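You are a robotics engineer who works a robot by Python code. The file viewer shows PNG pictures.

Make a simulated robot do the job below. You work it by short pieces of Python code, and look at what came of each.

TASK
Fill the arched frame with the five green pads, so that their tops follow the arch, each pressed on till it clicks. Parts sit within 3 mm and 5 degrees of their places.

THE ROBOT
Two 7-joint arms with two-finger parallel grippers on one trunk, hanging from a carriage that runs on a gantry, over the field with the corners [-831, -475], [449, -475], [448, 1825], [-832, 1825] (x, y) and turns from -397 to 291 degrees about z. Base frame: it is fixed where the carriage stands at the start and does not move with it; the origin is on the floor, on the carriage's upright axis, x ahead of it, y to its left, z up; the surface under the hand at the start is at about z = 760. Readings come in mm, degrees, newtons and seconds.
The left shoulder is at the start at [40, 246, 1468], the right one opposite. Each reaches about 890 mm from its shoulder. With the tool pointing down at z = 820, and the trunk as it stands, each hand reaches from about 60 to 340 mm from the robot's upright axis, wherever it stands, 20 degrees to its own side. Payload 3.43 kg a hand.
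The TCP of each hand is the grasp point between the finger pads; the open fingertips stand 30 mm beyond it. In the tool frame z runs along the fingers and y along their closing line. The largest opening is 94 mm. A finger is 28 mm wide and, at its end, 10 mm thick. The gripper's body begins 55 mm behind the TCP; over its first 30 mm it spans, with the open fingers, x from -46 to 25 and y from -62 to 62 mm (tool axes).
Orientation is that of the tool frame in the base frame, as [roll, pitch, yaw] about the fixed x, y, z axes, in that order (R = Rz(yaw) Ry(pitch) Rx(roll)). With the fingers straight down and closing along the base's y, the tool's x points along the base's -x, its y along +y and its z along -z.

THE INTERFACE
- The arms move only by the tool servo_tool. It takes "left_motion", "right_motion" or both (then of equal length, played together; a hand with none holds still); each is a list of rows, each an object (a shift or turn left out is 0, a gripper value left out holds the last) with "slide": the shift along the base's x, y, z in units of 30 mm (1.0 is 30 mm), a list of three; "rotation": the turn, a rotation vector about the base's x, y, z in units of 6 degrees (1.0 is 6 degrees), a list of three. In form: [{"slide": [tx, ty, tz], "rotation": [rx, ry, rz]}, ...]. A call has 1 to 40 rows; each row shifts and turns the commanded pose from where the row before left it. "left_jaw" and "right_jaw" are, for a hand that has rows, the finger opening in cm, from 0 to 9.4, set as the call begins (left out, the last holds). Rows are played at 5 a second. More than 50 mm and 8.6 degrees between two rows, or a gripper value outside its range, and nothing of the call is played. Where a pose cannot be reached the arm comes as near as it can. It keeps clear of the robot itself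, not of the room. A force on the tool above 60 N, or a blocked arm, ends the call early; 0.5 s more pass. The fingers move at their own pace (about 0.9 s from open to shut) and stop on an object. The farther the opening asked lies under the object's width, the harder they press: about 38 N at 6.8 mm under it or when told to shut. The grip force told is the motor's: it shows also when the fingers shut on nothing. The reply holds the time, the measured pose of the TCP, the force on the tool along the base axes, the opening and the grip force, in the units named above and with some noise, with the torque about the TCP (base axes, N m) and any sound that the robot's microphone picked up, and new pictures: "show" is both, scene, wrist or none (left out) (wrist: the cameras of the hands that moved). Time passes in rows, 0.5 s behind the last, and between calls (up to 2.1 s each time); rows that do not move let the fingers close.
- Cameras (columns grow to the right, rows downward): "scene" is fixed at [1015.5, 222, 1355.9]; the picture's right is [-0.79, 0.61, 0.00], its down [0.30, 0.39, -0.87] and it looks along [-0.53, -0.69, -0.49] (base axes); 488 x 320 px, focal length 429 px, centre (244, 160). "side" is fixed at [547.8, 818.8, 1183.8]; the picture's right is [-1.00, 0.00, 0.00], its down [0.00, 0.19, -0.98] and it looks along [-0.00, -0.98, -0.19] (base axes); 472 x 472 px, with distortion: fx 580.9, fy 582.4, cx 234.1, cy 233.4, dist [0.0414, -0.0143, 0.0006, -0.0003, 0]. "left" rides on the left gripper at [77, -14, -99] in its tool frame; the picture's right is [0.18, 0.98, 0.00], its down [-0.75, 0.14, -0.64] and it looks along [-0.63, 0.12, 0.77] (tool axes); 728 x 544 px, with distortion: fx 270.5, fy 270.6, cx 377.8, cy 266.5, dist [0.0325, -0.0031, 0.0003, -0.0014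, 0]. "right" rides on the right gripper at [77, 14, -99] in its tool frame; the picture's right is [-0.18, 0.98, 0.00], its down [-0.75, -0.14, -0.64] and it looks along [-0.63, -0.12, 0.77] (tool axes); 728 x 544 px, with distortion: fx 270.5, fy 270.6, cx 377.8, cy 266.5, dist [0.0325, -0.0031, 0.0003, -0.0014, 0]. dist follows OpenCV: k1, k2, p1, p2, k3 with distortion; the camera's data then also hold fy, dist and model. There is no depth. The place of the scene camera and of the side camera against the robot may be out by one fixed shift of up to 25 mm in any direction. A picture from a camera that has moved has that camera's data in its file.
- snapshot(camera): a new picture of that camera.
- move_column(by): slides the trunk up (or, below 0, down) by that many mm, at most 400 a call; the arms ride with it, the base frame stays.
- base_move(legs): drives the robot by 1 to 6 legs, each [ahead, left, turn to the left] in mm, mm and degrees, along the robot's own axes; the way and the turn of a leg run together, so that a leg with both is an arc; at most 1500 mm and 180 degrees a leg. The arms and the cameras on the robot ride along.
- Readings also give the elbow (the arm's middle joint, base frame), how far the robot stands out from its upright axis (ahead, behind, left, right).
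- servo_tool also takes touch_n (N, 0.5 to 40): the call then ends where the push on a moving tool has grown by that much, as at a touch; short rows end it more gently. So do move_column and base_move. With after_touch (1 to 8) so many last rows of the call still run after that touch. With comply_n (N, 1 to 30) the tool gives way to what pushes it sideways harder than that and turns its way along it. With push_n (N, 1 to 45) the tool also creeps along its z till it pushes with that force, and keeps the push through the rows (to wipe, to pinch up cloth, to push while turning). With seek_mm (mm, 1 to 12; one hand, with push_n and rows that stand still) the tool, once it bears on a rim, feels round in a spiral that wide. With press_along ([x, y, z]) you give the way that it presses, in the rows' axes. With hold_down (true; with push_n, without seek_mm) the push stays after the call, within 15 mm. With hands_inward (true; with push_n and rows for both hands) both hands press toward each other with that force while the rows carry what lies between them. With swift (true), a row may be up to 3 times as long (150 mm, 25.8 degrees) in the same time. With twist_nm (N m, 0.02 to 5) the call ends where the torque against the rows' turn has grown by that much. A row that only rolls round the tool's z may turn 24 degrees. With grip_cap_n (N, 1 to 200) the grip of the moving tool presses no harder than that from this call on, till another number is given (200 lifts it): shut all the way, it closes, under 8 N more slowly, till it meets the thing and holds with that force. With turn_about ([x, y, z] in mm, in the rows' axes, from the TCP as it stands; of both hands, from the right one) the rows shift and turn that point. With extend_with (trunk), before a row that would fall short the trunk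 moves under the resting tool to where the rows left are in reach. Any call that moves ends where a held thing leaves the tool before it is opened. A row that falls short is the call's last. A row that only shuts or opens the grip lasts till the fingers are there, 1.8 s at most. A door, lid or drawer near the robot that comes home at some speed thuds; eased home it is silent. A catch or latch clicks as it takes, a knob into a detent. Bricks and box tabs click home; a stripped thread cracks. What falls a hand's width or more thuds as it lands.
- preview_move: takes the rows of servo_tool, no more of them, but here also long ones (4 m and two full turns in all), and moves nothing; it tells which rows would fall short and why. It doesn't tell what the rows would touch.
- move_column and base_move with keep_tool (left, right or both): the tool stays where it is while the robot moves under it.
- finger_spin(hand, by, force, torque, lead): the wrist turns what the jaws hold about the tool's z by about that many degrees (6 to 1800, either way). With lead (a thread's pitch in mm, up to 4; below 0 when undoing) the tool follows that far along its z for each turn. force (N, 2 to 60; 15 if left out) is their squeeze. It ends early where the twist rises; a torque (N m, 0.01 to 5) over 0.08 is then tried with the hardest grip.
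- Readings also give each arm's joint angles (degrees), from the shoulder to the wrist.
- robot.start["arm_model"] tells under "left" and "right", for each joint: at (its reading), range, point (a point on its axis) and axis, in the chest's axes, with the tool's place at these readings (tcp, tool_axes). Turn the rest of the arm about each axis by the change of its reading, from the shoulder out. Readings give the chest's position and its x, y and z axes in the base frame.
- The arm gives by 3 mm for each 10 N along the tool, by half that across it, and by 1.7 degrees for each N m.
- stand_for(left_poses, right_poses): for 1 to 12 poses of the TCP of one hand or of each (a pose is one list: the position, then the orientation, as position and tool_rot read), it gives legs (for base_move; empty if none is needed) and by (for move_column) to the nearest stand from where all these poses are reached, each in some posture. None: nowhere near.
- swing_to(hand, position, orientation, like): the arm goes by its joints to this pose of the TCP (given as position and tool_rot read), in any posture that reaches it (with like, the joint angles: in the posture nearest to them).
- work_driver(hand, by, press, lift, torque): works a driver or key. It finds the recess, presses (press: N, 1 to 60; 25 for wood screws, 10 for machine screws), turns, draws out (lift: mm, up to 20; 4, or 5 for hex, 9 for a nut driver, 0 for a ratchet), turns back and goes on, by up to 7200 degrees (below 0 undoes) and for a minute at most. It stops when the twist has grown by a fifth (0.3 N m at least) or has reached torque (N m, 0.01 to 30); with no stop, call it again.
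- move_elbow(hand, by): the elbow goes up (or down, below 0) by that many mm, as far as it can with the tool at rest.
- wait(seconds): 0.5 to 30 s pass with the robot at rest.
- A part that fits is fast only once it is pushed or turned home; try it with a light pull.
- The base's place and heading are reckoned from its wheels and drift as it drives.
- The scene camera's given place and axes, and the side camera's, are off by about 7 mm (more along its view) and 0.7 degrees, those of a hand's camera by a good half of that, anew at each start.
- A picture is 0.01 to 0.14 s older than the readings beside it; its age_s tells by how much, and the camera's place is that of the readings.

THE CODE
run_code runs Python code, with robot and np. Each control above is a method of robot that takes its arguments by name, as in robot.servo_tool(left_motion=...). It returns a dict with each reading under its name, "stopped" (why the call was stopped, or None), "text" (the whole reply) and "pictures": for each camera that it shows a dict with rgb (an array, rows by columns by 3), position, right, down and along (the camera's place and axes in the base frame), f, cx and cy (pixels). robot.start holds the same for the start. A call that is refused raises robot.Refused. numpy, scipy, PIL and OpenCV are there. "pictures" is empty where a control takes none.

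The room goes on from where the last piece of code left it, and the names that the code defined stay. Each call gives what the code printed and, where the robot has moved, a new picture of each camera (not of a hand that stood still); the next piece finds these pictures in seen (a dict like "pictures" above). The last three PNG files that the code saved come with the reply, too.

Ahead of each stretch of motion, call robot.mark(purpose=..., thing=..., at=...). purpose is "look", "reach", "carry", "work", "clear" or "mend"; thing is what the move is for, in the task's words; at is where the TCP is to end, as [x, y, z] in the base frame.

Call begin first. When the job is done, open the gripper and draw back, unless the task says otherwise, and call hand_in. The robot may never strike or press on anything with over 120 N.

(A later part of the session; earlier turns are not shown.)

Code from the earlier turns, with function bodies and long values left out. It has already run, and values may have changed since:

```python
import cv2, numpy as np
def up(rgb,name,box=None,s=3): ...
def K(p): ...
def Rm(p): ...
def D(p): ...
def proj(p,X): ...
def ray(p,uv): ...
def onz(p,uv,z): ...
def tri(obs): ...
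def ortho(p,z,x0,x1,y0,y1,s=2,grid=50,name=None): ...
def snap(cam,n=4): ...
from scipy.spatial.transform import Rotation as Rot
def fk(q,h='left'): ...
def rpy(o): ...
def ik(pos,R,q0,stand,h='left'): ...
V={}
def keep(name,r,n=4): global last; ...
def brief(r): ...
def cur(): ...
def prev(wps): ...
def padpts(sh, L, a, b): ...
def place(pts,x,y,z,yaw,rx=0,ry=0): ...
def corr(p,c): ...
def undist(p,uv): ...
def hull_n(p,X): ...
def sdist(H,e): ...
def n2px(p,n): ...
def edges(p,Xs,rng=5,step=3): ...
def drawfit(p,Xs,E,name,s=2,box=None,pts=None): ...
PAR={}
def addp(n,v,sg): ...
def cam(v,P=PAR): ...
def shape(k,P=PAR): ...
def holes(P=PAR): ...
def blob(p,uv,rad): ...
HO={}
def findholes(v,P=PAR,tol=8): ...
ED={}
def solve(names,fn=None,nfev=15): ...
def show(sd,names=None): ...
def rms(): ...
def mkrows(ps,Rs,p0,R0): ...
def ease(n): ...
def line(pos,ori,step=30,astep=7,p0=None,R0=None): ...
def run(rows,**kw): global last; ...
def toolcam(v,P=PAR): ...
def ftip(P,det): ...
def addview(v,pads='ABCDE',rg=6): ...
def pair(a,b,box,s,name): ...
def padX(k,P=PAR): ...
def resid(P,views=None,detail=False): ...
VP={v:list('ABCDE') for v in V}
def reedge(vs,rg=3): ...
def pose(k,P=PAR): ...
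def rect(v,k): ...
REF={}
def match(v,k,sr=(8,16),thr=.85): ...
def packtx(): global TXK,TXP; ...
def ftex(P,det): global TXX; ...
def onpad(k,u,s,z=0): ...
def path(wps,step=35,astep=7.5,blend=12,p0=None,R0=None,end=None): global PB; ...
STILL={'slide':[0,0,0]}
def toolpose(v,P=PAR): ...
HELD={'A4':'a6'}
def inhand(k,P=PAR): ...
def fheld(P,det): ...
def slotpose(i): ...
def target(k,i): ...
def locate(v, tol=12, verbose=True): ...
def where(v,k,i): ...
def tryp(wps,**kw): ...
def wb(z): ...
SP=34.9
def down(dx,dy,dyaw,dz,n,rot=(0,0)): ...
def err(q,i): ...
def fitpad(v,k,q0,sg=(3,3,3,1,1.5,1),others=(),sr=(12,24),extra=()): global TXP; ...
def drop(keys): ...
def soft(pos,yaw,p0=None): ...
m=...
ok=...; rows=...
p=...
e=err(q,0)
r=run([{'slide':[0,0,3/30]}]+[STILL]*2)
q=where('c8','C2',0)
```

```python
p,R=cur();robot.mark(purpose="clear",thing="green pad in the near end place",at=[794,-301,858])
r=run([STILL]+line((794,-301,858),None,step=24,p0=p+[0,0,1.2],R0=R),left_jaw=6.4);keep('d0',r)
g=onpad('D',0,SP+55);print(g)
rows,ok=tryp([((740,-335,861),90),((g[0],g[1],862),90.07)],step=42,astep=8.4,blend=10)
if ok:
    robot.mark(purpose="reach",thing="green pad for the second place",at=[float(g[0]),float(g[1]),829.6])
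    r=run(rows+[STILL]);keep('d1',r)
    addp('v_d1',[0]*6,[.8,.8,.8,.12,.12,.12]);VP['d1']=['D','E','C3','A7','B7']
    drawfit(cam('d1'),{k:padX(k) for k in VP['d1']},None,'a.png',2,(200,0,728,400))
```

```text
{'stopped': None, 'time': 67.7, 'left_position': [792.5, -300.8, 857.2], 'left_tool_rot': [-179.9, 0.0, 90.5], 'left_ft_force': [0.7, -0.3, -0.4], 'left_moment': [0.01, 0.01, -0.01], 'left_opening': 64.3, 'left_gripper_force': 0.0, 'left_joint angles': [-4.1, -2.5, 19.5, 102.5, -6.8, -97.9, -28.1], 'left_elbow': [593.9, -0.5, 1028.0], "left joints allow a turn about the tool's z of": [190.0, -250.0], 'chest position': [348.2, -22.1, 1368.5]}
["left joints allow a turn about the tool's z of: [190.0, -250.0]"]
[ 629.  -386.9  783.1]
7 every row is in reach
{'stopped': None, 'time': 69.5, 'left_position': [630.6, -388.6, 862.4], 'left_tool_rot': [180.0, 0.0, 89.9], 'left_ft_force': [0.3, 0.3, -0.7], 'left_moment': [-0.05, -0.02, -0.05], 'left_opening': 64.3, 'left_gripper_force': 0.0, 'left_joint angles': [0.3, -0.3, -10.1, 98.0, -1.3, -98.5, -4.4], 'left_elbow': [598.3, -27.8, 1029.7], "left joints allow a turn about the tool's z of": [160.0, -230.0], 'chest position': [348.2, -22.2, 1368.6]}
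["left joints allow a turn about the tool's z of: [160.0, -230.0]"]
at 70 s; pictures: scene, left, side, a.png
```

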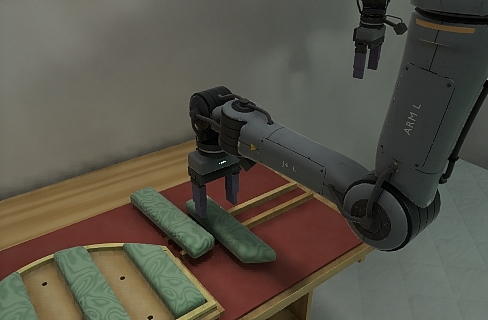

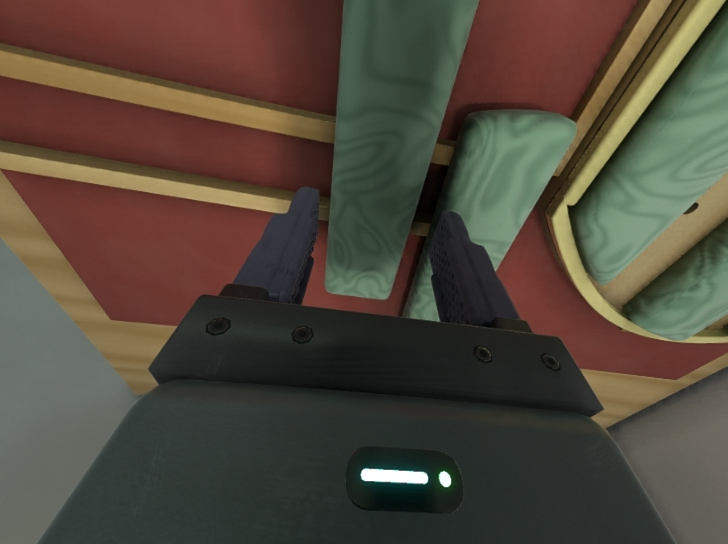

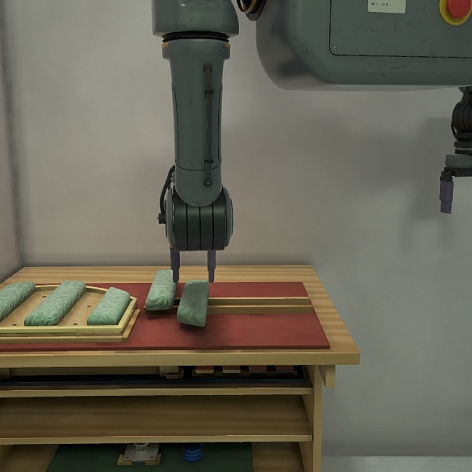

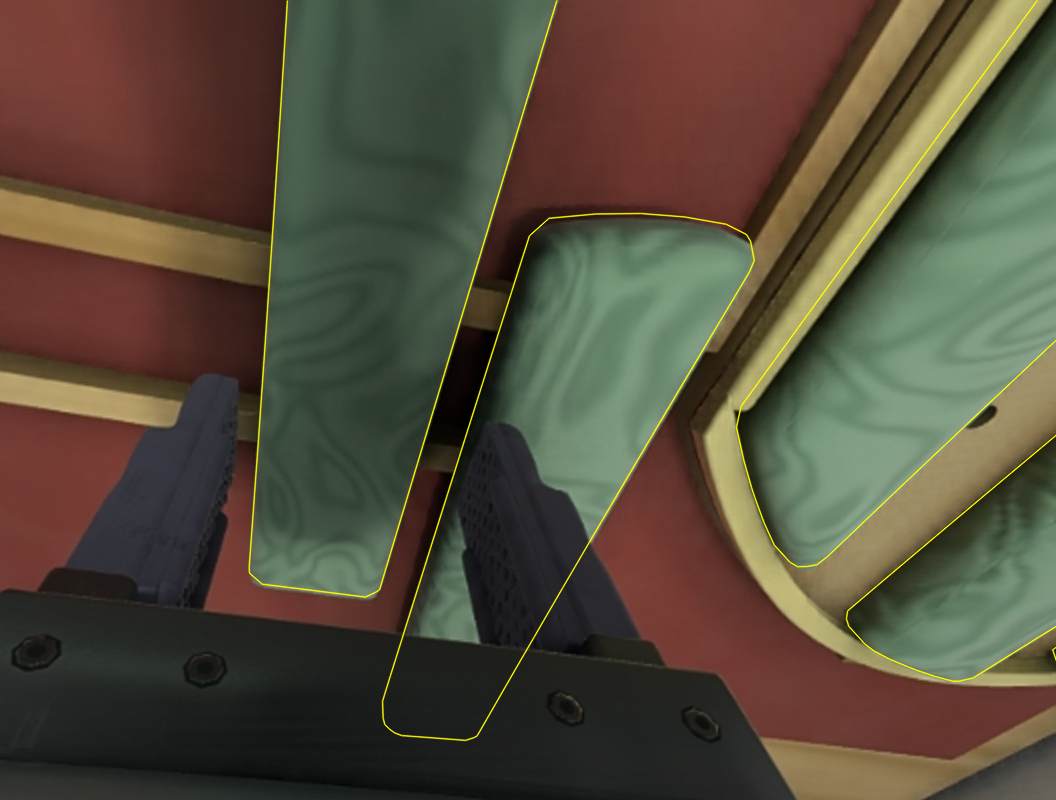

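```python
locate('d0');VP['d0']=['D','E','C3','A7','B7'];locate('c0');VP['c0']=['A7','B7','E']
print([match(v,k) for v,k in[('d0','C3'),('d0','A7'),('c0','B7'),('c0','A7'),('c4','A7')]]);packtx()
reedge(['d0','d1','c0','c1'],5);solve(['v_d1','v_d0','v_c0','v_c1']);REF['D']=rect('d1','D')[:2]
print([match(v,'D') for v in('d1','c1','d0','c4')]);packtx();reedge(['d0','d1','c0','c1'],3)
sd=solve(list(PAR),nfev=5);show(sd,['sh','z0','pA7','pB7','pC3','pD','pE','tE','gD','gE','cl','F']);print(toolpose('d1')[0])
g=onpad('D',0,SP+55)
r=run(soft((g[0],g[1],829.7),PAR['pD'][2]-90,(toolpose('d1')[0]+cur()[0])/2));keep('d2',r);print(toolpose('d2')[0])
if 828<r['left_position'][2]<830.8:
    r=run([STILL],left_jaw=4.4);keep('d3',r)
    H=holes();m=(H[1]+H[6])/2;print(m);p,_=cur()
    rows,ok=tryp([((p[0],p[1],882),90),((720,-390,886),170),((m[0],m[1],886),270),((m[0],m[1],866),270)],step=34,astep=8.2,blend=8);print(PB[:5],PB[-4:])
```

```text
holes [1, 3, 6] res [0.42, 0.04, -0.04, -0.09, -2.38, 0.04] corr [0.25, -0.43, -0.6, 0.08, -0.15, 0.04]
holes [3, 6] res [0.04, -0.01, -0.02, 0.02] corr [1.04, 0.22, -0.24, -0.03, 0.01, 0.03]
[(6, [-0.3, -0.2]), (7, [0.3, 0.0]), (11, [-0.3, -0.3]), (7, [-0.2, 0.5]), (7, [0.1, -0.2])]
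[(12, [0.0, 0.0]), (3, [0.4, 0.2]), (6, [-0.3, -0.2]), (5, [-1.5, 1.0])]
sh [55.89, 29.93, 14.94, 13.12, 4.35, 6.22, 3.26] +- [0.11, 0.59, 0.51, 0.34, 1.13, 0.81, 0.13]
z0 [783.19] +- [0.84]
pA7 [910.75, -221.85, 783.19, -0.19, 0.12, -0.01] +- [0.25, 0.29, 0.85, 0.06, 0.07, 0.19]
pB7 [1026.35, -222.2, 783.76, 0.03, 0.17, -0.65] +- [0.36, 0.41, 1.17, 0.09, 0.28, 0.5]
pC3 [794.08, -221.63, 783.6, -0.22, 0.14, 0.52] +- [0.33, 0.3, 0.93, 0.11, 0.18, 0.49]
pD [628.93, -476.56, 179.99] +- [0.31, 0.38, 0.08]
pE [710.53, -586.37, 182.65] +- [0.42, 0.57, 0.11]
tE [1.92] +- [0.09]
gD [231.62, 0.59, -3.18] +- [0.42, 0.02, 0.7]
gE [260.18, -0.09, -3.72] +- [0.59, 0.01, 0.61]
cl [0.2, 0.5, -0.75, -0.41, -0.19, 0.15] +- [0.14, 0.54, 0.69, 0.04, 0.04, 0.04]
F [794.55, -256.33, 783.9, 0.04, 57.95] +- [0.23, 0.27, 0.84, 0.05, 0.06]
[ 630.9 -387.4  861.4]
{'stopped': None, 'time': 71.1, 'left_position': [629.9, -386.3, 829.2], 'left_tool_rot': [-179.9, 0.0, 89.9], 'left_ft_force': [0.2, -0.5, -0.2], 'left_moment': [-0.01, -0.02, -0.02], 'left_opening': 64.3, 'left_gripper_force': 0.1, 'left_joint angles': [-0.1, -0.1, -10.3, 93.4, -1.3, -93.3, -4.2], 'left_elbow': [594.0, -26.2, 1030.6], "left joints allow a turn about the tool's z of": [230.0, -240.0], 'chest position': [348.3, -22.2, 1368.6]}
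["left joints allow a turn about the tool's z of: [230.0, -240.0]"]
[ 630.9 -387.2  829.2]
{'stopped': None, 'time': 71.9, 'left_position': [629.8, -386.5, 829.2], 'left_tool_rot': [-179.9, 0.0, 89.9], 'left_ft_force': [-0.8, 0.1, 0.4], 'left_mean force': [-0.25, 0.1, -0.01], 'left_moment': [-0.03, -0.02, 0.01], 'left_opening': 54.4, 'left_gripper_force': 38.0, 'left_joint angles': [-0.1, -0.1, -10.3, 93.4, -1.3, -93.3, -4.2], 'left_elbow': [598.4, -25.8, 1028.8], "left joints allow a turn about the tool's z of": [230.0, -240.0], 'chest position': [348.3, -22.2, 1368.6]}
["left joints allow a turn about the tool's z of: [230.0, -240.0]"]
[ 852.5 -311.2  783.9]
26 every row is in reach
[[ 629.8 -386.5  840.4   89.9]
 [ 629.8 -386.5  862.8   90. ]
 [ 635.4 -386.7  882.2   95. ]
 [ 644.6 -387.1  882.7  103.1]
 [ 653.7 -387.4  883.1  111.2]] [[ 835.4 -321.4  886.   257.1]
 [ 846.2 -315.   886.   265.2]
 [ 852.3 -311.3  877.2  269.9]
 [ 852.5 -311.2  866.   270. ]]
at 72 s; pictures: scene, left, side
```

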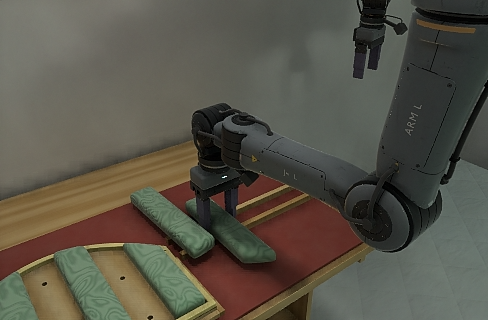

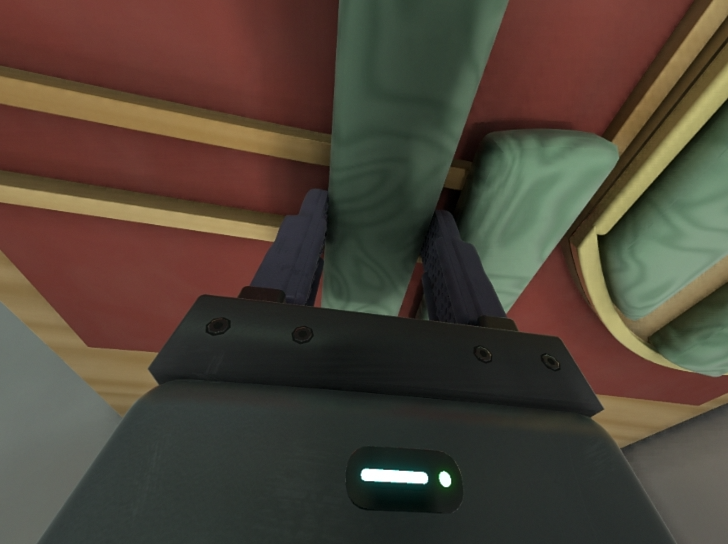

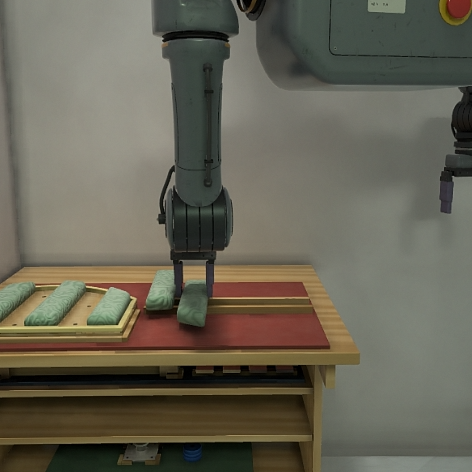

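```python
HO['d0'].pop(6)
robot.mark(purpose="carry",thing="green pad for the second place",at=[float(m[0]),float(m[1]),843])
r=run(rows+[STILL]);keep('d4',r);V['side8']=snap('side');V['scene8']=snap('scene')
def locate2(v,known,held=None):
    # camera pose from seated pads (pattern) and any whole holes
    if 'v_'+v not in PAR: addp('v_'+v,[0]*6,[1,1,1,.15,.15,.15])
    ms=[match(v,k) for k in known];packtx();solve(['v_'+v],lambda P:ftex(P,{}));print(ms,np.round(PAR['v_'+v],2).tolist())
locate2('d4',['A7','C3','B7']);p=toolpose('d4')[0]
q=fitpad('d4','D2',[p[0],p[1]+89.4,p[2]-46,0,0,0],others=['A7','C3','B7','E'],extra=['side8','scene8']);HELD['D2']='d4';print(inhand('D2')[0],err(q,1))
drawfit(cam('d4'),{k:padX(k) for k in VP['d4']},ED['d4'],'a.png',2,(0,0,728,400),holes())
drawfit(cam('side8'),{k:padX(k) for k in VP['d4']},None,'b.png',9,(0,250,170,345))
```

```text
{'stopped': None, 'time': 78.1, 'left_position': [851.1, -309.9, 865.1], 'left_tool_rot': [179.4, 0.0, -90.0], 'left_ft_force': [0.5, 0.6, -0.1], 'left_moment': [0.04, -0.01, -0.02], 'left_opening': 54.4, 'left_gripper_force': 38.2, 'left_joint angles': [3.1, 7.5, 10.0, 93.3, 43.3, -100.7, 111.0], 'left_elbow': [655.8, -29.6, 1034.7], "left joints allow a turn about the tool's z of": [360.0, -80.0], 'chest position': [348.1, -22.2, 1368.1]}
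["left joints allow a turn about the tool's z of: [360.0, -80.0]"]
[(4, [1.6, -1.4]), (0, None), (8, [0.5, -0.7])] [1.4, -0.3, -0.39, -0.0, -0.05, 0.08]
D2 (4, [-0.0, -0.3]) [852.19, -220.21, 818.79, 0.12, 0.14, 0.33] +- [0.75, 0.38, 0.95, 0.25, 0.45, 0.91]
[ -0.  -91.4  46.3] [[-0.2  1.2 34.8]
 [-0.1  1.2 34.6]]
at 78 s; pictures: scene, left, side, a.png, b.png
```

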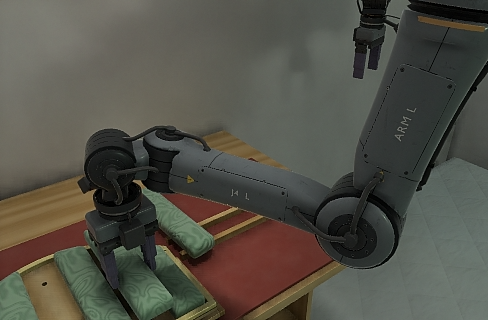

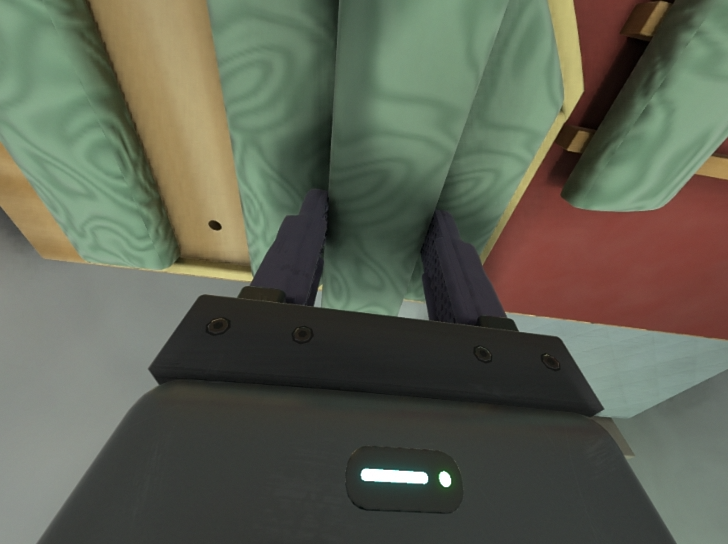

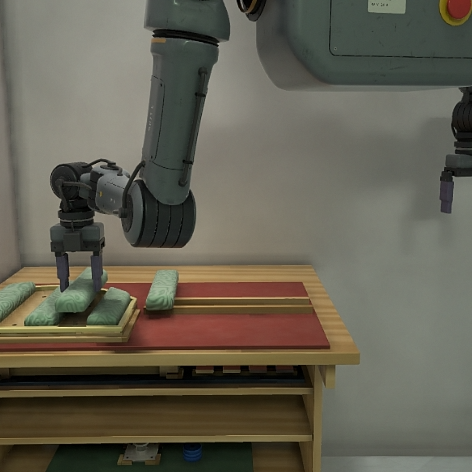

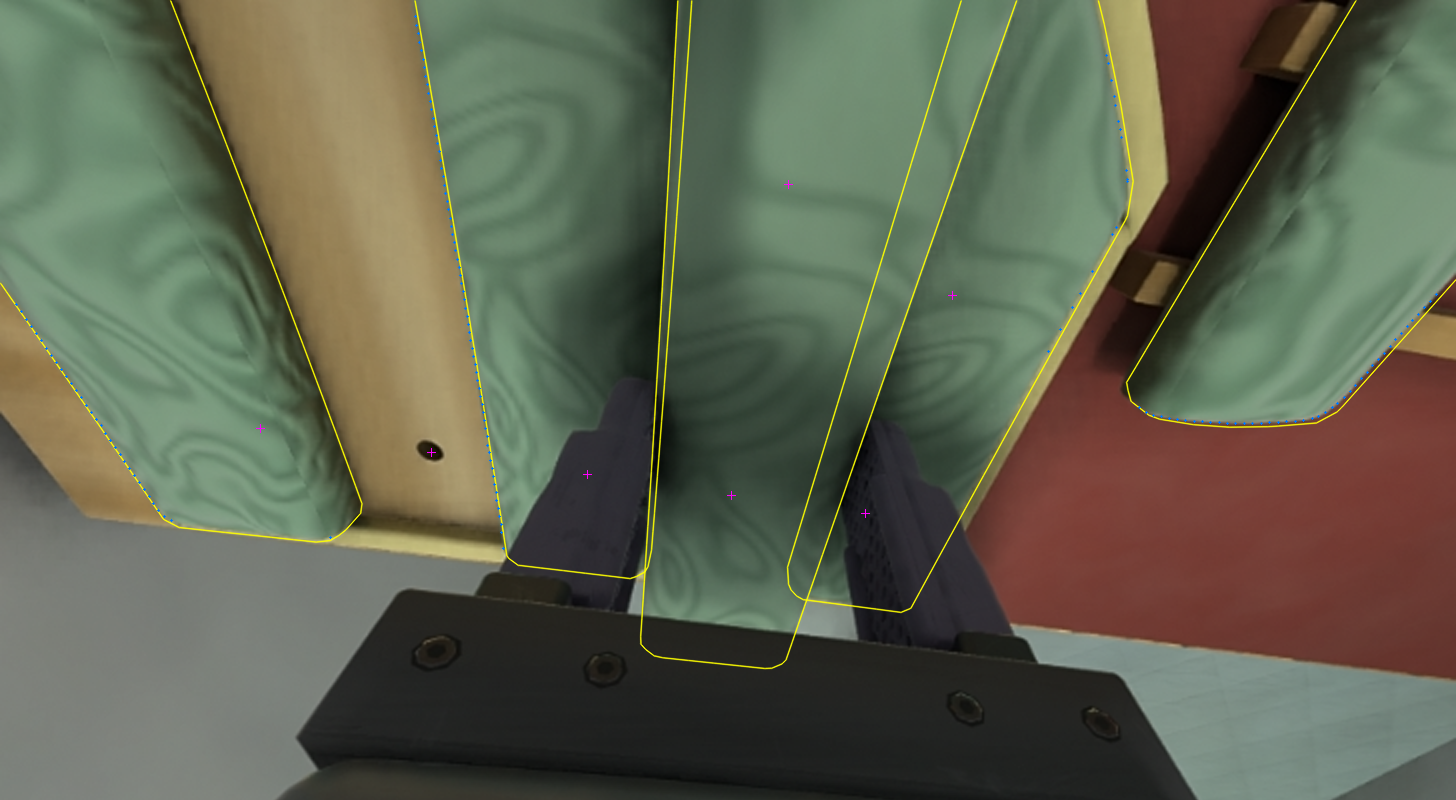

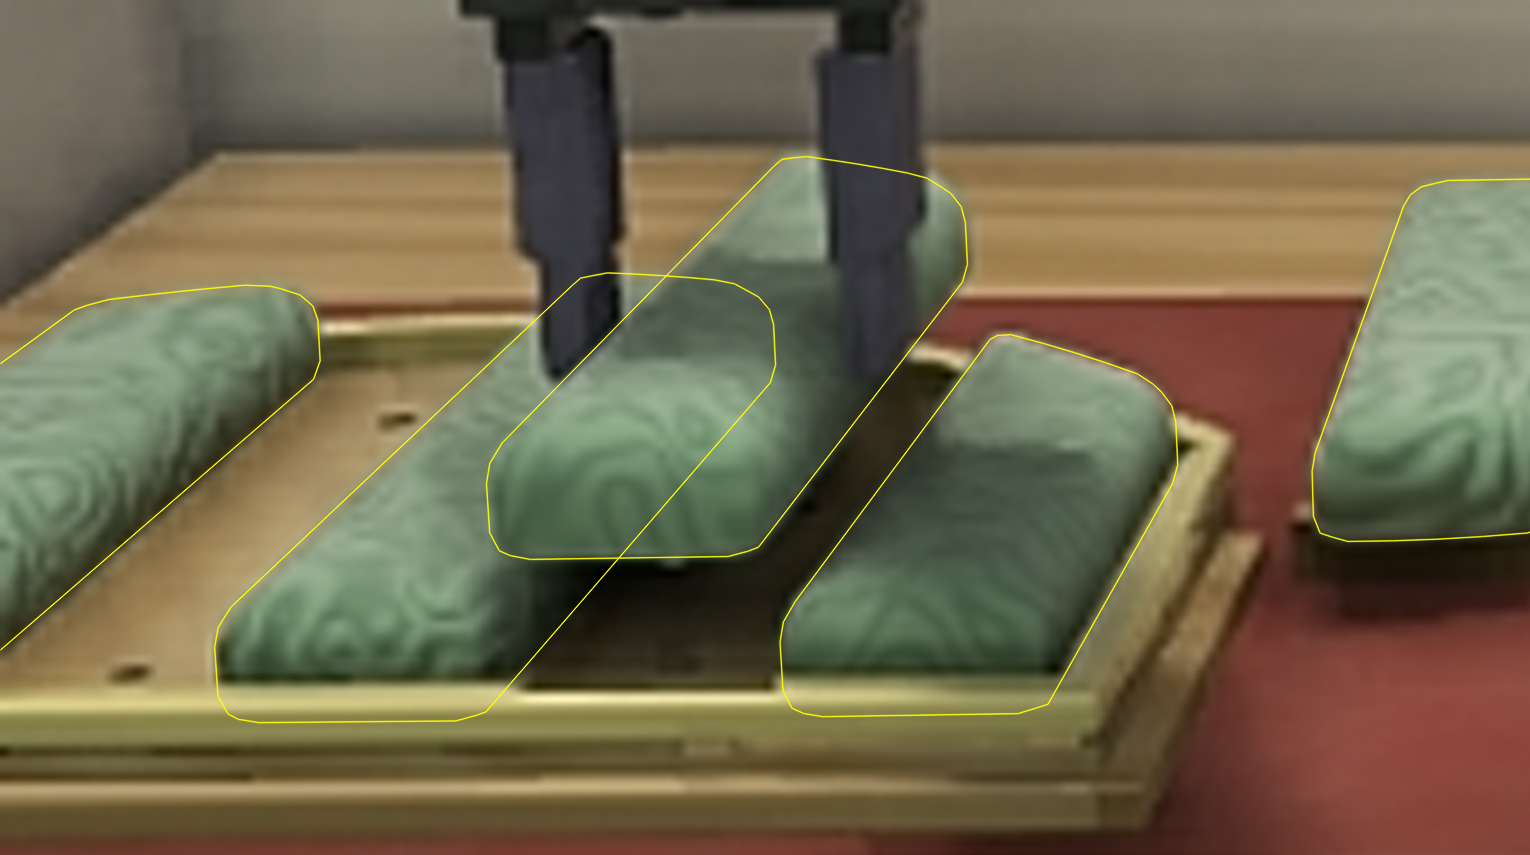

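```python
HO['d4']={i:u for i,u in findholes('d4').items() if i==3};print(HO['d4'])
addp('v_d2',[0]*6,[.8,.8,.8,.12,.12,.12]);VP['d2']=['D','E','C3','A7'];print(match('d2','D'));packtx();reedge(['d2'],5)
sd=solve(list(PAR),nfev=6);show(sd,['pA7','pB7','pC3','pD2','pE','cl','F','v_d4','v_d2']);print(inhand('D2')[0],err(PAR['pD2'],1),(toolpose('d2')[0]-pose('D')[0])@pose('D')[1])
print(Rot.from_matrix(toolpose('d4')[1]).as_euler('xyz',degrees=True))
pair(V['d3'],V['d4'],(320,60,480,320),3,'a.png')
```

```text
{3: array([214.5, 225. ])}
(7, [-1.1, -2.4])
pA7 [910.96, -221.79, 783.23, -0.21, 0.1, -0.06] +- [0.24, 0.28, 0.82, 0.06, 0.06, 0.19]
pB7 [1026.35, -222.15, 783.53, 0.04, 0.11, -0.44] +- [0.32, 0.33, 0.87, 0.08, 0.16, 0.36]
pC3 [794.3, -221.57, 783.64, -0.18, 0.15, 0.48] +- [0.31, 0.28, 0.88, 0.1, 0.15, 0.45]
pD2 [851.87, -220.06, 819.61, 0.02, 0.23, 0.54] +- [0.49, 0.5, 1.19, 0.18, 0.44, 0.45]
pE [710.56, -586.48, 182.61] +- [0.4, 0.55, 0.1]
cl [0.3, 0.44, -0.95, -0.43, -0.2, 0.15] +- [0.14, 0.53, 0.67, 0.04, 0.04, 0.04]
F [794.69, -256.24, 784.03, 0.02, 57.96] +- [0.22, 0.26, 0.82, 0.05, 0.06]
v_d4 [1.63, 0.12, -0.71, -0.07, -0.01, 0.18] +- [0.4, 0.45, 0.34, 0.11, 0.08, 0.07]
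v_d2 [-0.58, -1.47, -1.13, 0.07, 0.01, -0.08] +- [0.29, 0.31, 0.28, 0.09, 0.08, 0.07]
[ -0.  -91.3  46.3] [[-0.8  1.3 35.4]
 [-0.8  1.3 35. ]] [ -0.9 -91.3  45.8]
[179.3  -0.  -90.2]
at 78 s; pictures: a.png
```

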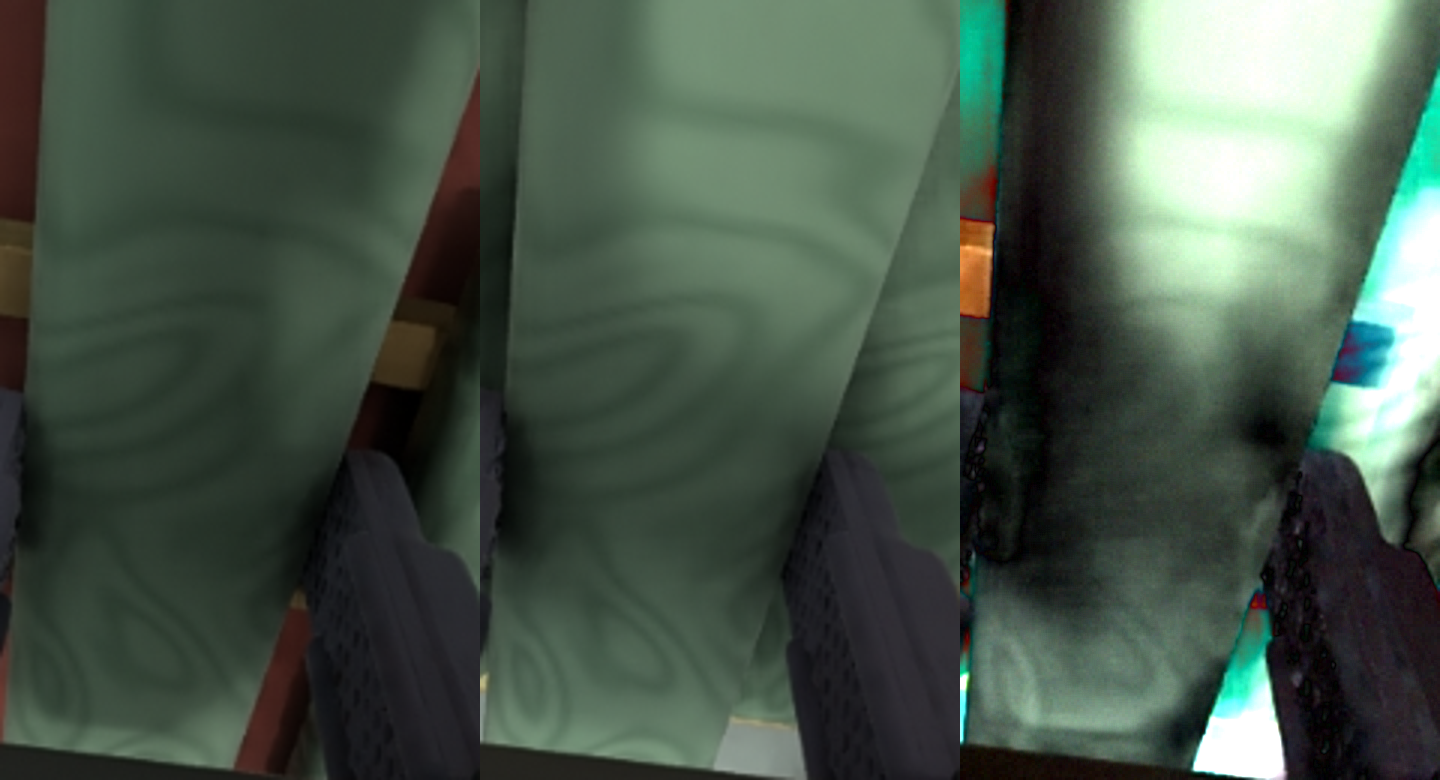

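```python
SP=34.5
def locate3(v,known,hs=(),held=(),loose=()):
    if 'v_'+v not in PAR: addp('v_'+v,[0]*6,[1,1,1,.15,.15,.15])
    VP[v]=list(known)+list(held)+list(loose)
    for it in range(2):
        ms=[match(v,k) for k in known];packtx();reedge([v],6 if it==0 else 3);HO[v]={i:u for i,u in findholes(v).items() if i in hs}
        for k in held: ED[v].pop(k,None)
        solve(['v_'+v],lambda P:resid(P,[v]))
    print(ms,list(HO[v]),np.round(PAR['v_'+v],2).tolist())
r=run(down(.3,-1.7,0,22.5,7,rot=(0,-.55)),touch_n=3);keep('d5',r);locate3('d5',['A7','B7','C3'],hs=[3],loose=['E']);q=where('d5','D2',1)
```

```text
{'stopped': None, 'time': 80.0, 'left_position': [853.5, -311.9, 844.4], 'left_tool_rot': [-179.8, 0.1, -90.2], 'left_ft_force': [-0.1, -0.1, -0.8], 'left_moment': [0.03, -0.01, -0.03], 'left_opening': 54.4, 'left_gripper_force': 38.3, 'left_joint angles': [3.8, 5.3, 11.6, 89.8, 42.9, -96.1, 109.5], 'left_elbow': [645.6, -32.6, 1034.5], "left joints allow a turn about the tool's z of": [360.0, -90.0], 'chest position': [348.3, -22.1, 1368.1]}
["left joints allow a turn about the tool's z of: [360.0, -90.0]"]
[(3, [-0.3, -0.7]), (7, [-0.6, -0.3]), (0, None)] [3] [1.77, -0.2, 0.59, -0.12, 0.03, 0.2]
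tool [853.55, -312.6, 843.89] near peg - hole [1.21, 0.74, 14.0] far [1.06, 0.74, 13.25]
at 80 s; pictures: scene, left, side
```

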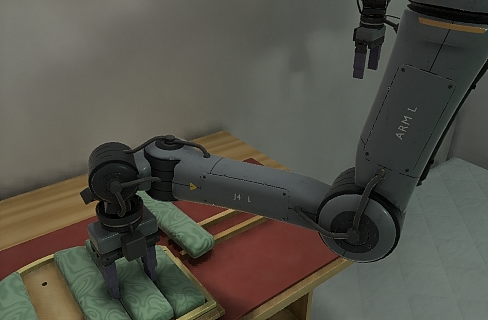

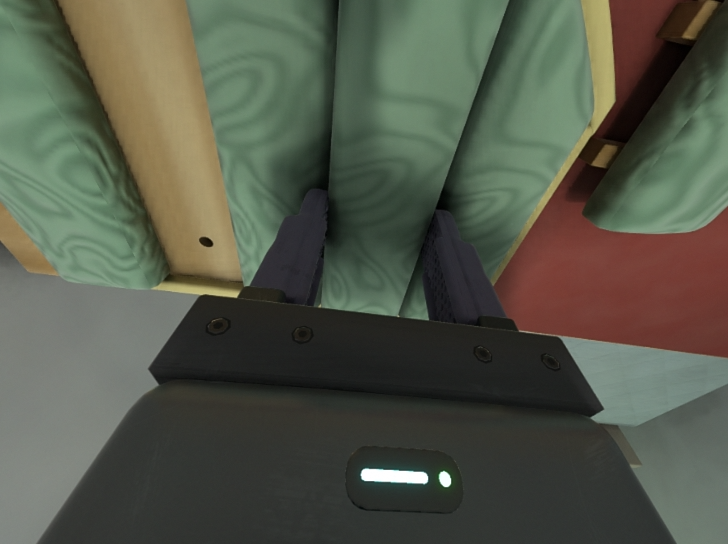

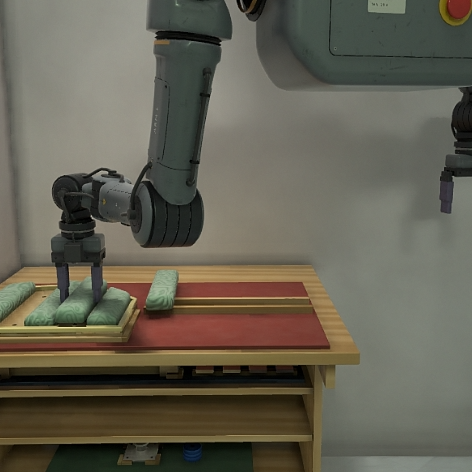

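```python
r=run([{'slide':[-.9/30,-.8/30,-.8/30]},{'slide':[0,0,-1/30]},{'slide':[0,0,-1/30]}],touch_n=2);keep('d6',r);locate3('d6',['A7','B7','C3'],hs=[3],loose=['E']);q=where('d6','D2',1)
```

```text
{'stopped': "stopped in row 3 (left hand): the force on the tool changed by as much as was asked; the commanded pose now lies on the row's line, as far along as the tool got", 'time': 81.3, 'left_position': [851.4, -313.4, 842.6], 'left_tool_rot': [-179.9, 0.1, -90.2], 'left_ft_force': [0.7, -0.8, 0.4], 'left_moment': [-0.01, 0.05, 0.0], 'left_opening': 54.4, 'left_gripper_force': 38.0, 'left_joint angles': [3.9, 5.1, 11.6, 89.4, 43.0, -95.8, 109.5], 'left_elbow': [643.6, -36.7, 1034.5], "left joints allow a turn about the tool's z of": [360.0, -90.0], 'chest position': [348.3, -22.1, 1368.1]}
["left joints allow a turn about the tool's z of: [360.0, -90.0]", "stopped in row 3 (left hand): the force on the tool changed by as much as was asked; the commanded pose now lies on the row's line, as far along as the tool got"]
[(3, [-0.5, -0.7]), (6, [-0.6, -0.3]), (0, None)] [3] [-0.22, -1.17, -0.24, -0.05, -0.11, 0.14]
tool [852.12, -313.59, 841.92] near peg - hole [-0.26, -0.25, 12.04] far [-0.41, -0.24, 11.28]
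at 81 s; pictures: scene, side
```

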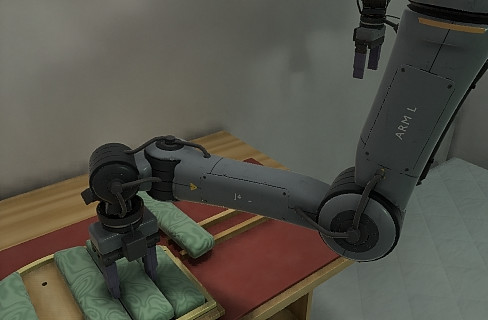

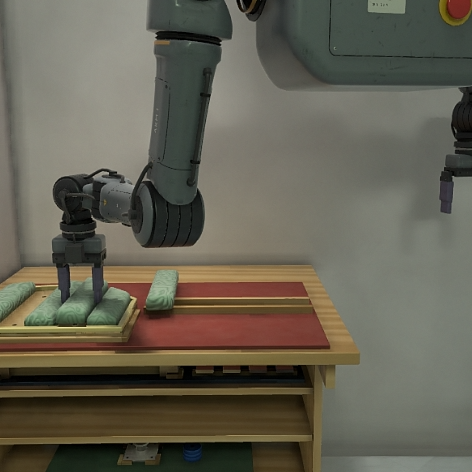

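```python
r=run([STILL],left_jaw=5.85);keep('d7',r);V['side9']=snap('side');V['scene9']=snap('scene');locate3('d7',['A7','B7','C3'],hs=[3],loose=['E'])
q0=q.copy();q0[2]=784.5;q0[4:]=0
q=fitpad('d7','D3',q0,sg=(3,3,6,1,3,1),others=['A7','C3','B7','E'],extra=['side9','scene9']);print(err(q,1))
drawfit(cam('side9'),{k:padX(k) for k in ['D3']},None,'a.png',9,(0,250,170,345));up(V['scene9']['rgb'],'b.png',(0,200,240,320),6)
```

```text
{'stopped': None, 'time': 82.0, 'left_position': [851.5, -313.4, 842.9], 'left_tool_rot': [-179.9, 0.1, -90.2], 'left_ft_force': [0.4, 0.5, 1.3], 'left_mean force': [0.21, -0.08, 0.67], 'left_moment': [0.0, 0.0, -0.01], 'left_opening': 58.4, 'left_gripper_force': 0.0, 'left_joint angles': [3.9, 5.1, 11.6, 89.5, 42.9, -95.8, 109.4], 'left_elbow': [643.6, -36.7, 1034.5], "left joints allow a turn about the tool's z of": [360.0, -90.0], 'chest position': [348.2, -22.1, 1368.1]}
["left joints allow a turn about the tool's z of: [360.0, -90.0]"]
[(3, [-0.5, -0.7]), (6, [-0.6, -0.3]), (0, None)] [3] [-0.12, -1.27, -0.25, -0.07, -0.12, 0.14]
D3 (6, [-0.3, -0.2]) [853.0, -222.26, 787.82, -0.19, 1.44, -0.51] +- [0.66, 0.54, 0.81, 0.23, 0.56, 0.94]
[[ 0.3 -0.5  2.9]
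 [-0.1 -0.5  0.2]]
at 82 s; pictures: scene, left, side, a.png, b.png
```

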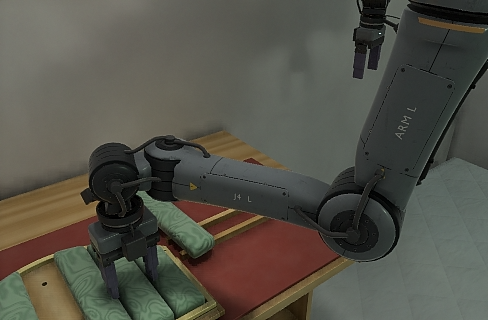

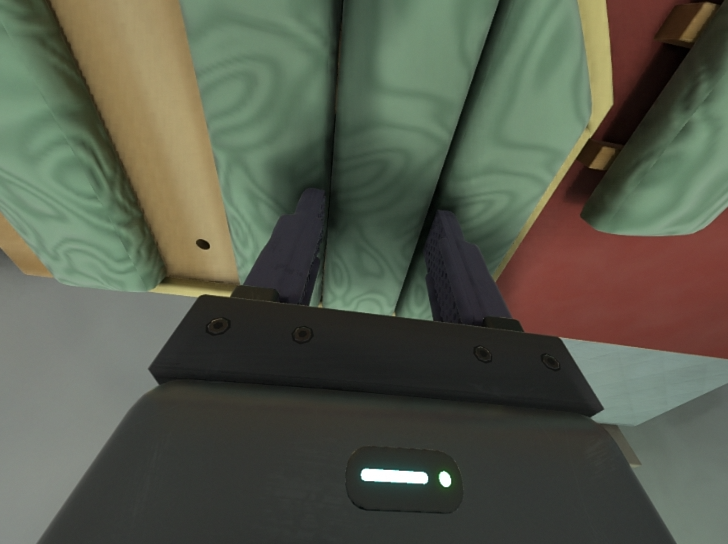

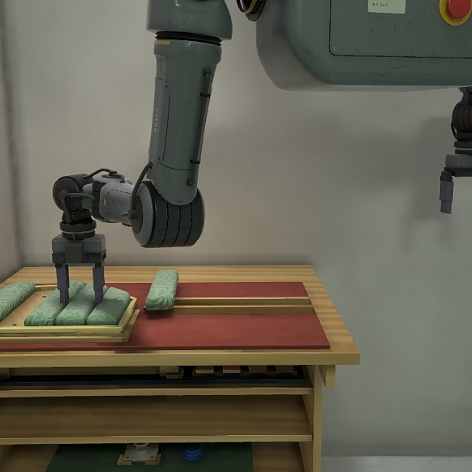

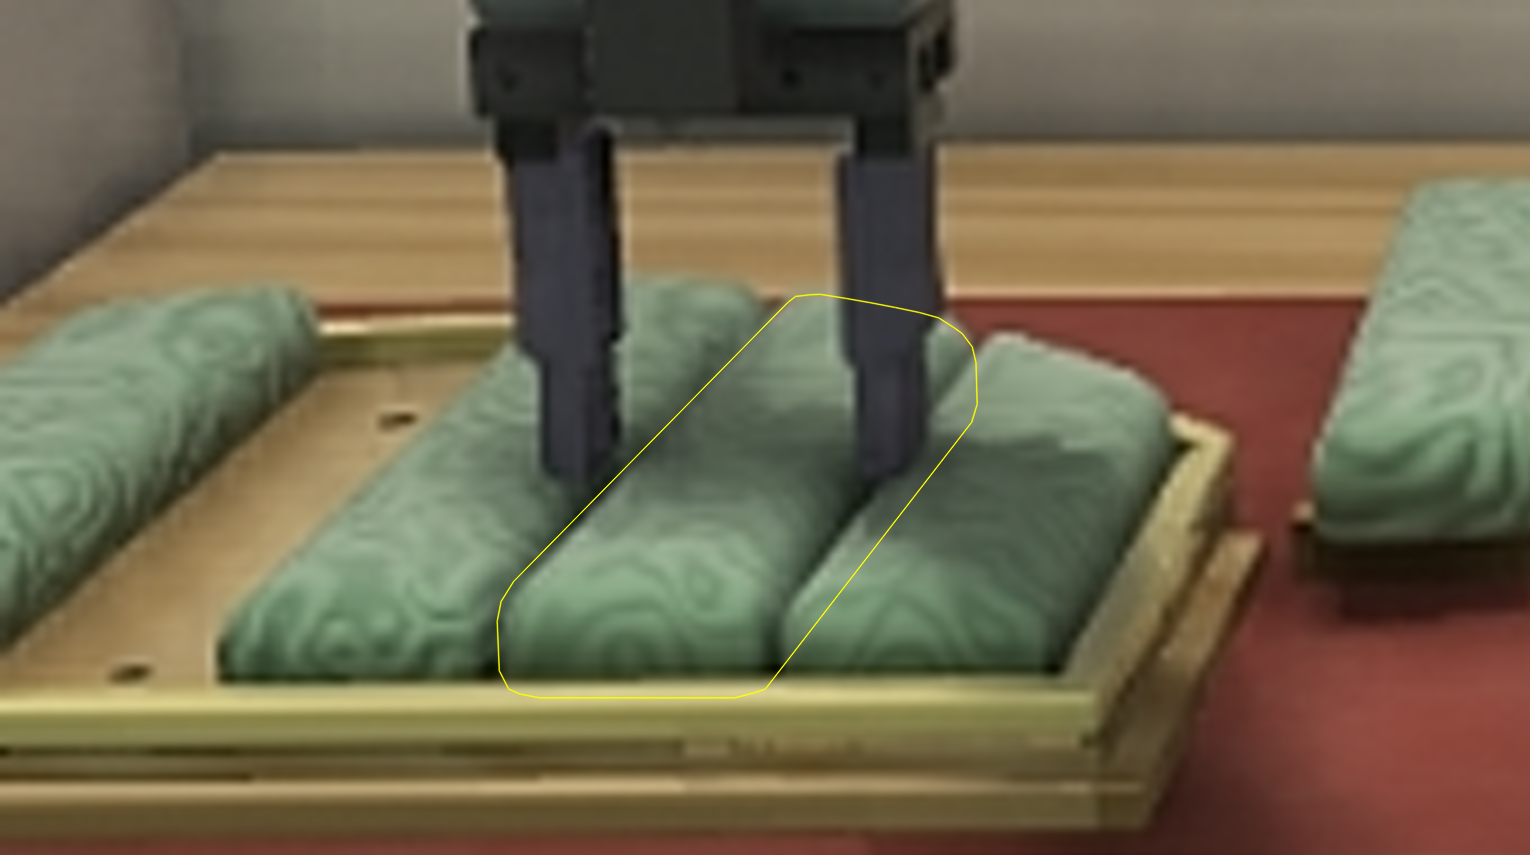

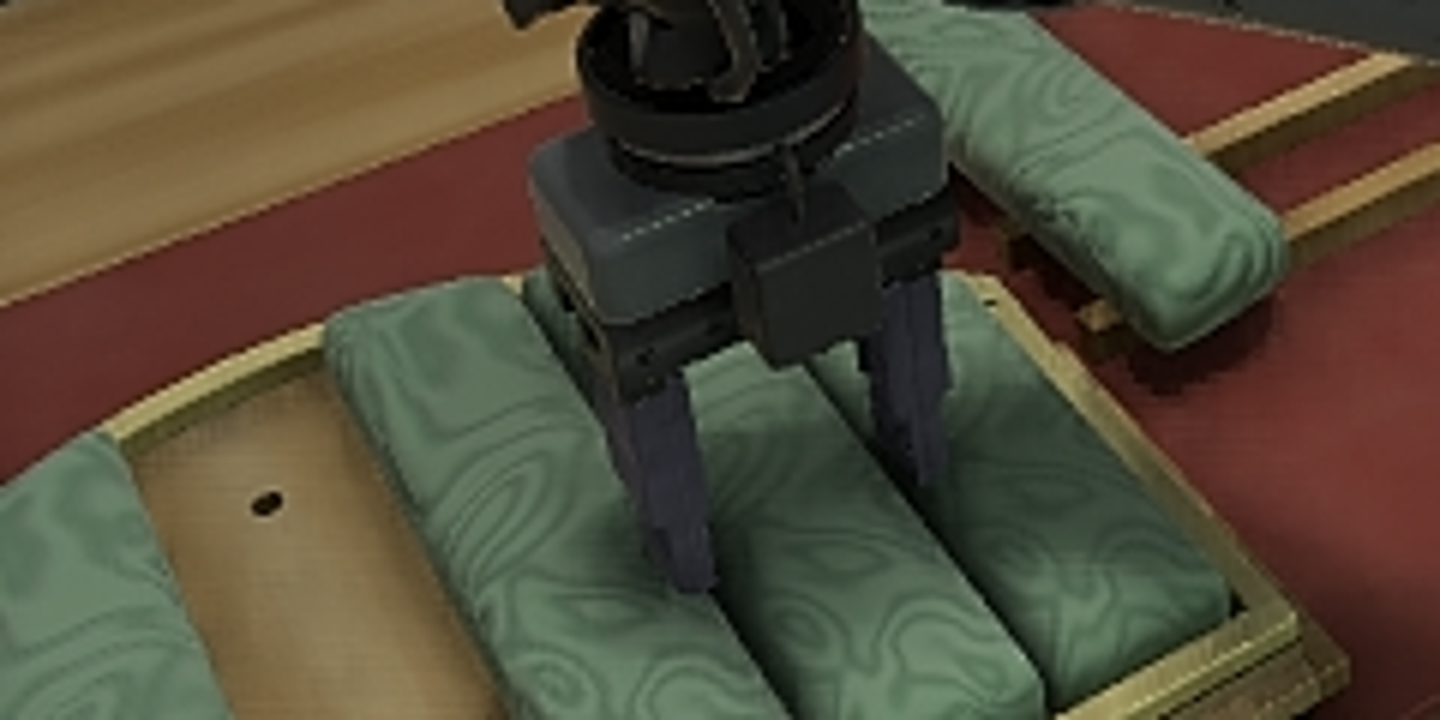

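```python
robot.mark(purpose="work",thing="green pad in the second place",at=[852.5,-312,843])
r=run([{'slide':[.5/30,1.5/30,9/30]},STILL,STILL],left_jaw=1.2);keep('d8',r)
if r['left_opening']<20:
    r=run([STILL]*9,push_n=30);keep('d9',r);V['side10']=snap('side');V['scene10']=snap('scene');locate3('d9',['A7','B7','C3'],hs=[3],loose=['E'])
    q0[2]=783.4;q=fitpad('d9','D4',q0,sg=(3,3,6,1,3,1),others=['A7','C3','B7','E'],extra=['side10','scene10']);print(err(q,1))
    pair(V['side9'],V['side10'],(30,265,140,340),5,'a.png')
```

```text
{'stopped': None, 'time': 82.7, 'left_position': [853.0, -309.3, 849.9], 'left_tool_rot': [-179.9, 0.1, -90.2], 'left_ft_force': [0.0, 1.1, -0.5], 'left_mean force': [0.16, 0.32, 0.18], 'left_moment': [0.03, -0.01, 0.0], 'left_opening': 12.2, 'left_gripper_force': 0.0, 'left_joint angles': [3.2, 6.1, 10.8, 91.2, 43.4, -97.6, 109.9], 'left_elbow': [649.0, -30.0, 1035.0], "left joints allow a turn about the tool's z of": [360.0, -90.0], 'chest position': [348.1, -22.2, 1368.1]}
["left joints allow a turn about the tool's z of: [360.0, -90.0]"]
{'stopped': None, 'time': 84.7, 'left_position': [852.2, -310.3, 843.7], 'left_tool_rot': [179.9, 0.2, -90.1], 'left_ft_force': [-6.6, 9.8, 30.3], 'left_mean force': [-4.95, 8.31, 22.69], 'left_moment': [0.27, 0.2, -0.01], 'left_opening': 12.2, 'left_gripper_force': 0.0, 'left_joint angles': [3.7, 5.3, 11.6, 89.8, 43.3, -96.4, 109.1], 'left_elbow': [645.4, -33.9, 1034.1], "left joints allow a turn about the tool's z of": [360.0, -100.0], 'chest position': [348.4, -20.7, 1368.4]}
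["left joints allow a turn about the tool's z of: [360.0, -100.0]", 'heard: snap']
[(8, [-0.3, -0.6]), (7, [-0.6, -0.1]), (2, [-0.0, -0.4])] [3] [0.5, -0.54, -0.86, -0.17, -0.14, 0.09]
D4 (2, [0.2, -0.3]) [852.58, -221.84, 792.05, 0.06, 2.55, -0.0] +- [1.73, 0.46, 0.92, 0.77, 0.44, 0.95]
[[-0.  -0.1  6.5]
 [ 0.   0.   1.6]]
at 85 s; pictures: scene, left, side, a.png
```

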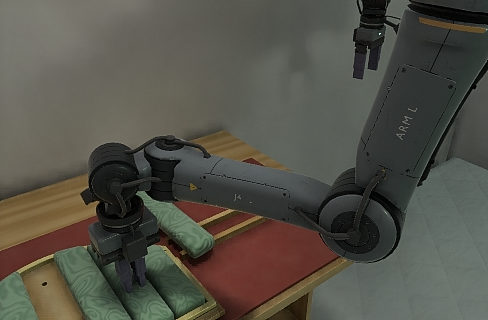

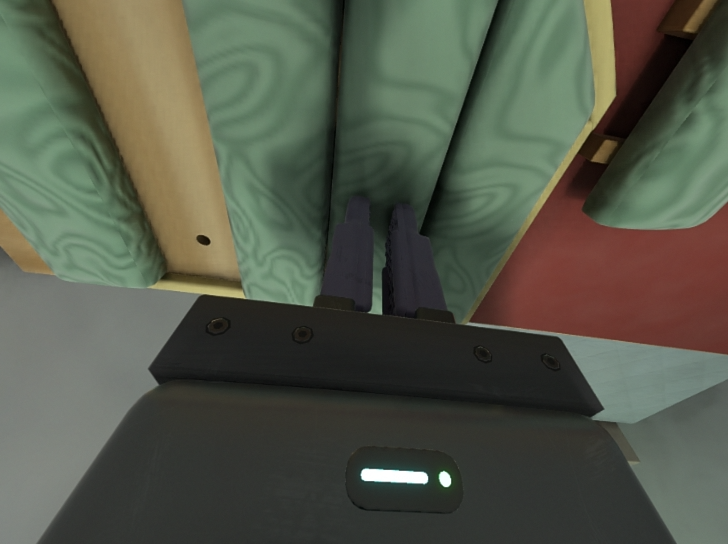

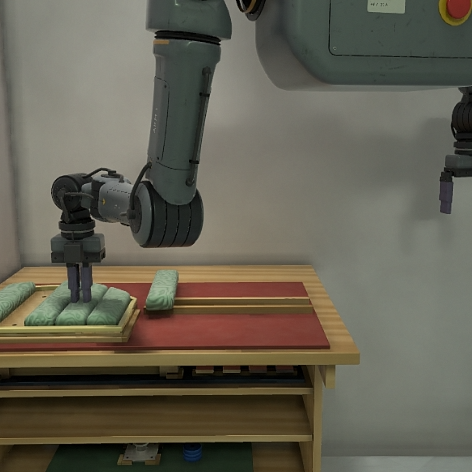

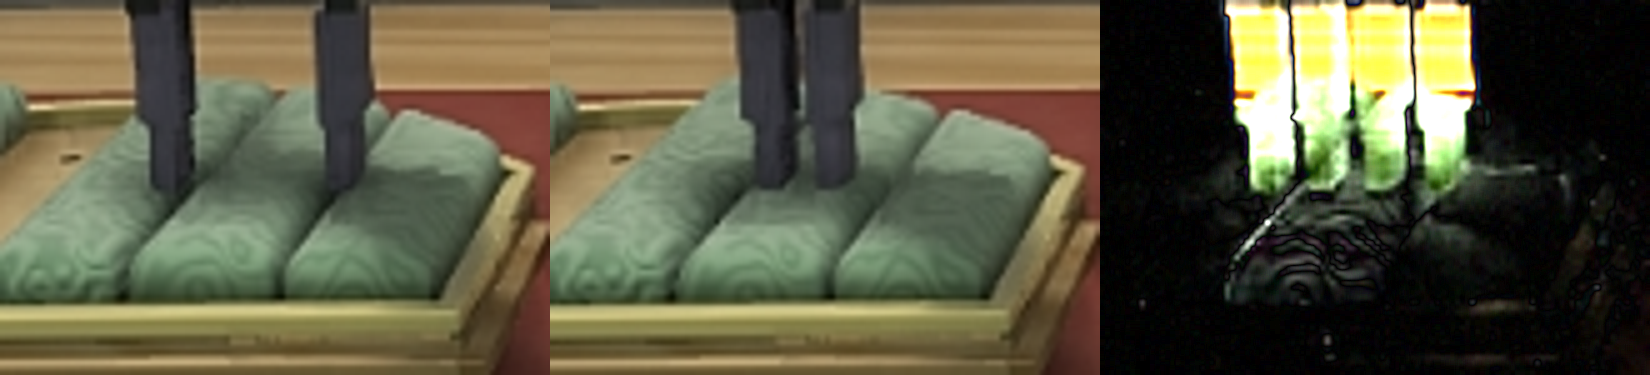

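```python
drop(['D3','D4'])
p,R=cur();robot.mark(purpose="clear",thing="green pad in the second place",at=[852,-311,868])
r=run([{'slide':[0,0,d/30]} for d in(6,10,12,6)]+[STILL]);keep('e0',r);locate3('e0',['A7','B7','C3'],hs=[3],loose=['E'])
q=fitpad('e0','D5',q0,sg=(3,3,6,1,3,.3),others=['A7','C3','B7','E']);print(err(q,1))
V['side11']=snap('side');pair(V['side10'],V['side11'],(30,265,140,340),5,'a.png')
g=onpad('E',0,SP+90,46);t,RE=pose('E');print(g,Rot.from_matrix(RE@rpy([180,0,90])).as_euler('xyz',degrees=True))
```

```text
{'stopped': None, 'time': 85.8, 'left_position': [851.0, -311.0, 866.0], 'left_tool_rot': [-179.8, 0.0, -90.1], 'left_ft_force': [0.1, -0.1, -0.3], 'left_moment': [0.0, 0.02, 0.01], 'left_opening': 12.2, 'left_gripper_force': 0.1, 'left_joint angles': [2.9, 8.1, 8.9, 93.6, 44.3, -100.6, 111.0], 'left_elbow': [658.3, -24.2, 1038.5], "left joints allow a turn about the tool's z of": [360.0, -80.0], 'chest position': [349.2, -22.2, 1367.5]}
["left joints allow a turn about the tool's z of: [360.0, -80.0]"]
[(8, [-0.2, -0.6]), (8, [-0.4, -0.2]), (2, [-0.2, -0.5])] [3] [-0.61, 0.04, 0.2, -0.05, -0.06, 0.2]
D5 (3, [0.1, -0.2]) [852.58, -222.35, 783.84, -0.05, -0.04, 0.0] +- [1.34, 1.18, 4.25, 0.54, 1.96, 0.3]
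[[-0.1 -0.6 -0.2]
 [-0.2 -0.6 -0.1]]
[ 705.  -463.7  827.9] [180.    1.9 -87.4]
at 86 s; pictures: scene, left, side, a.png
```

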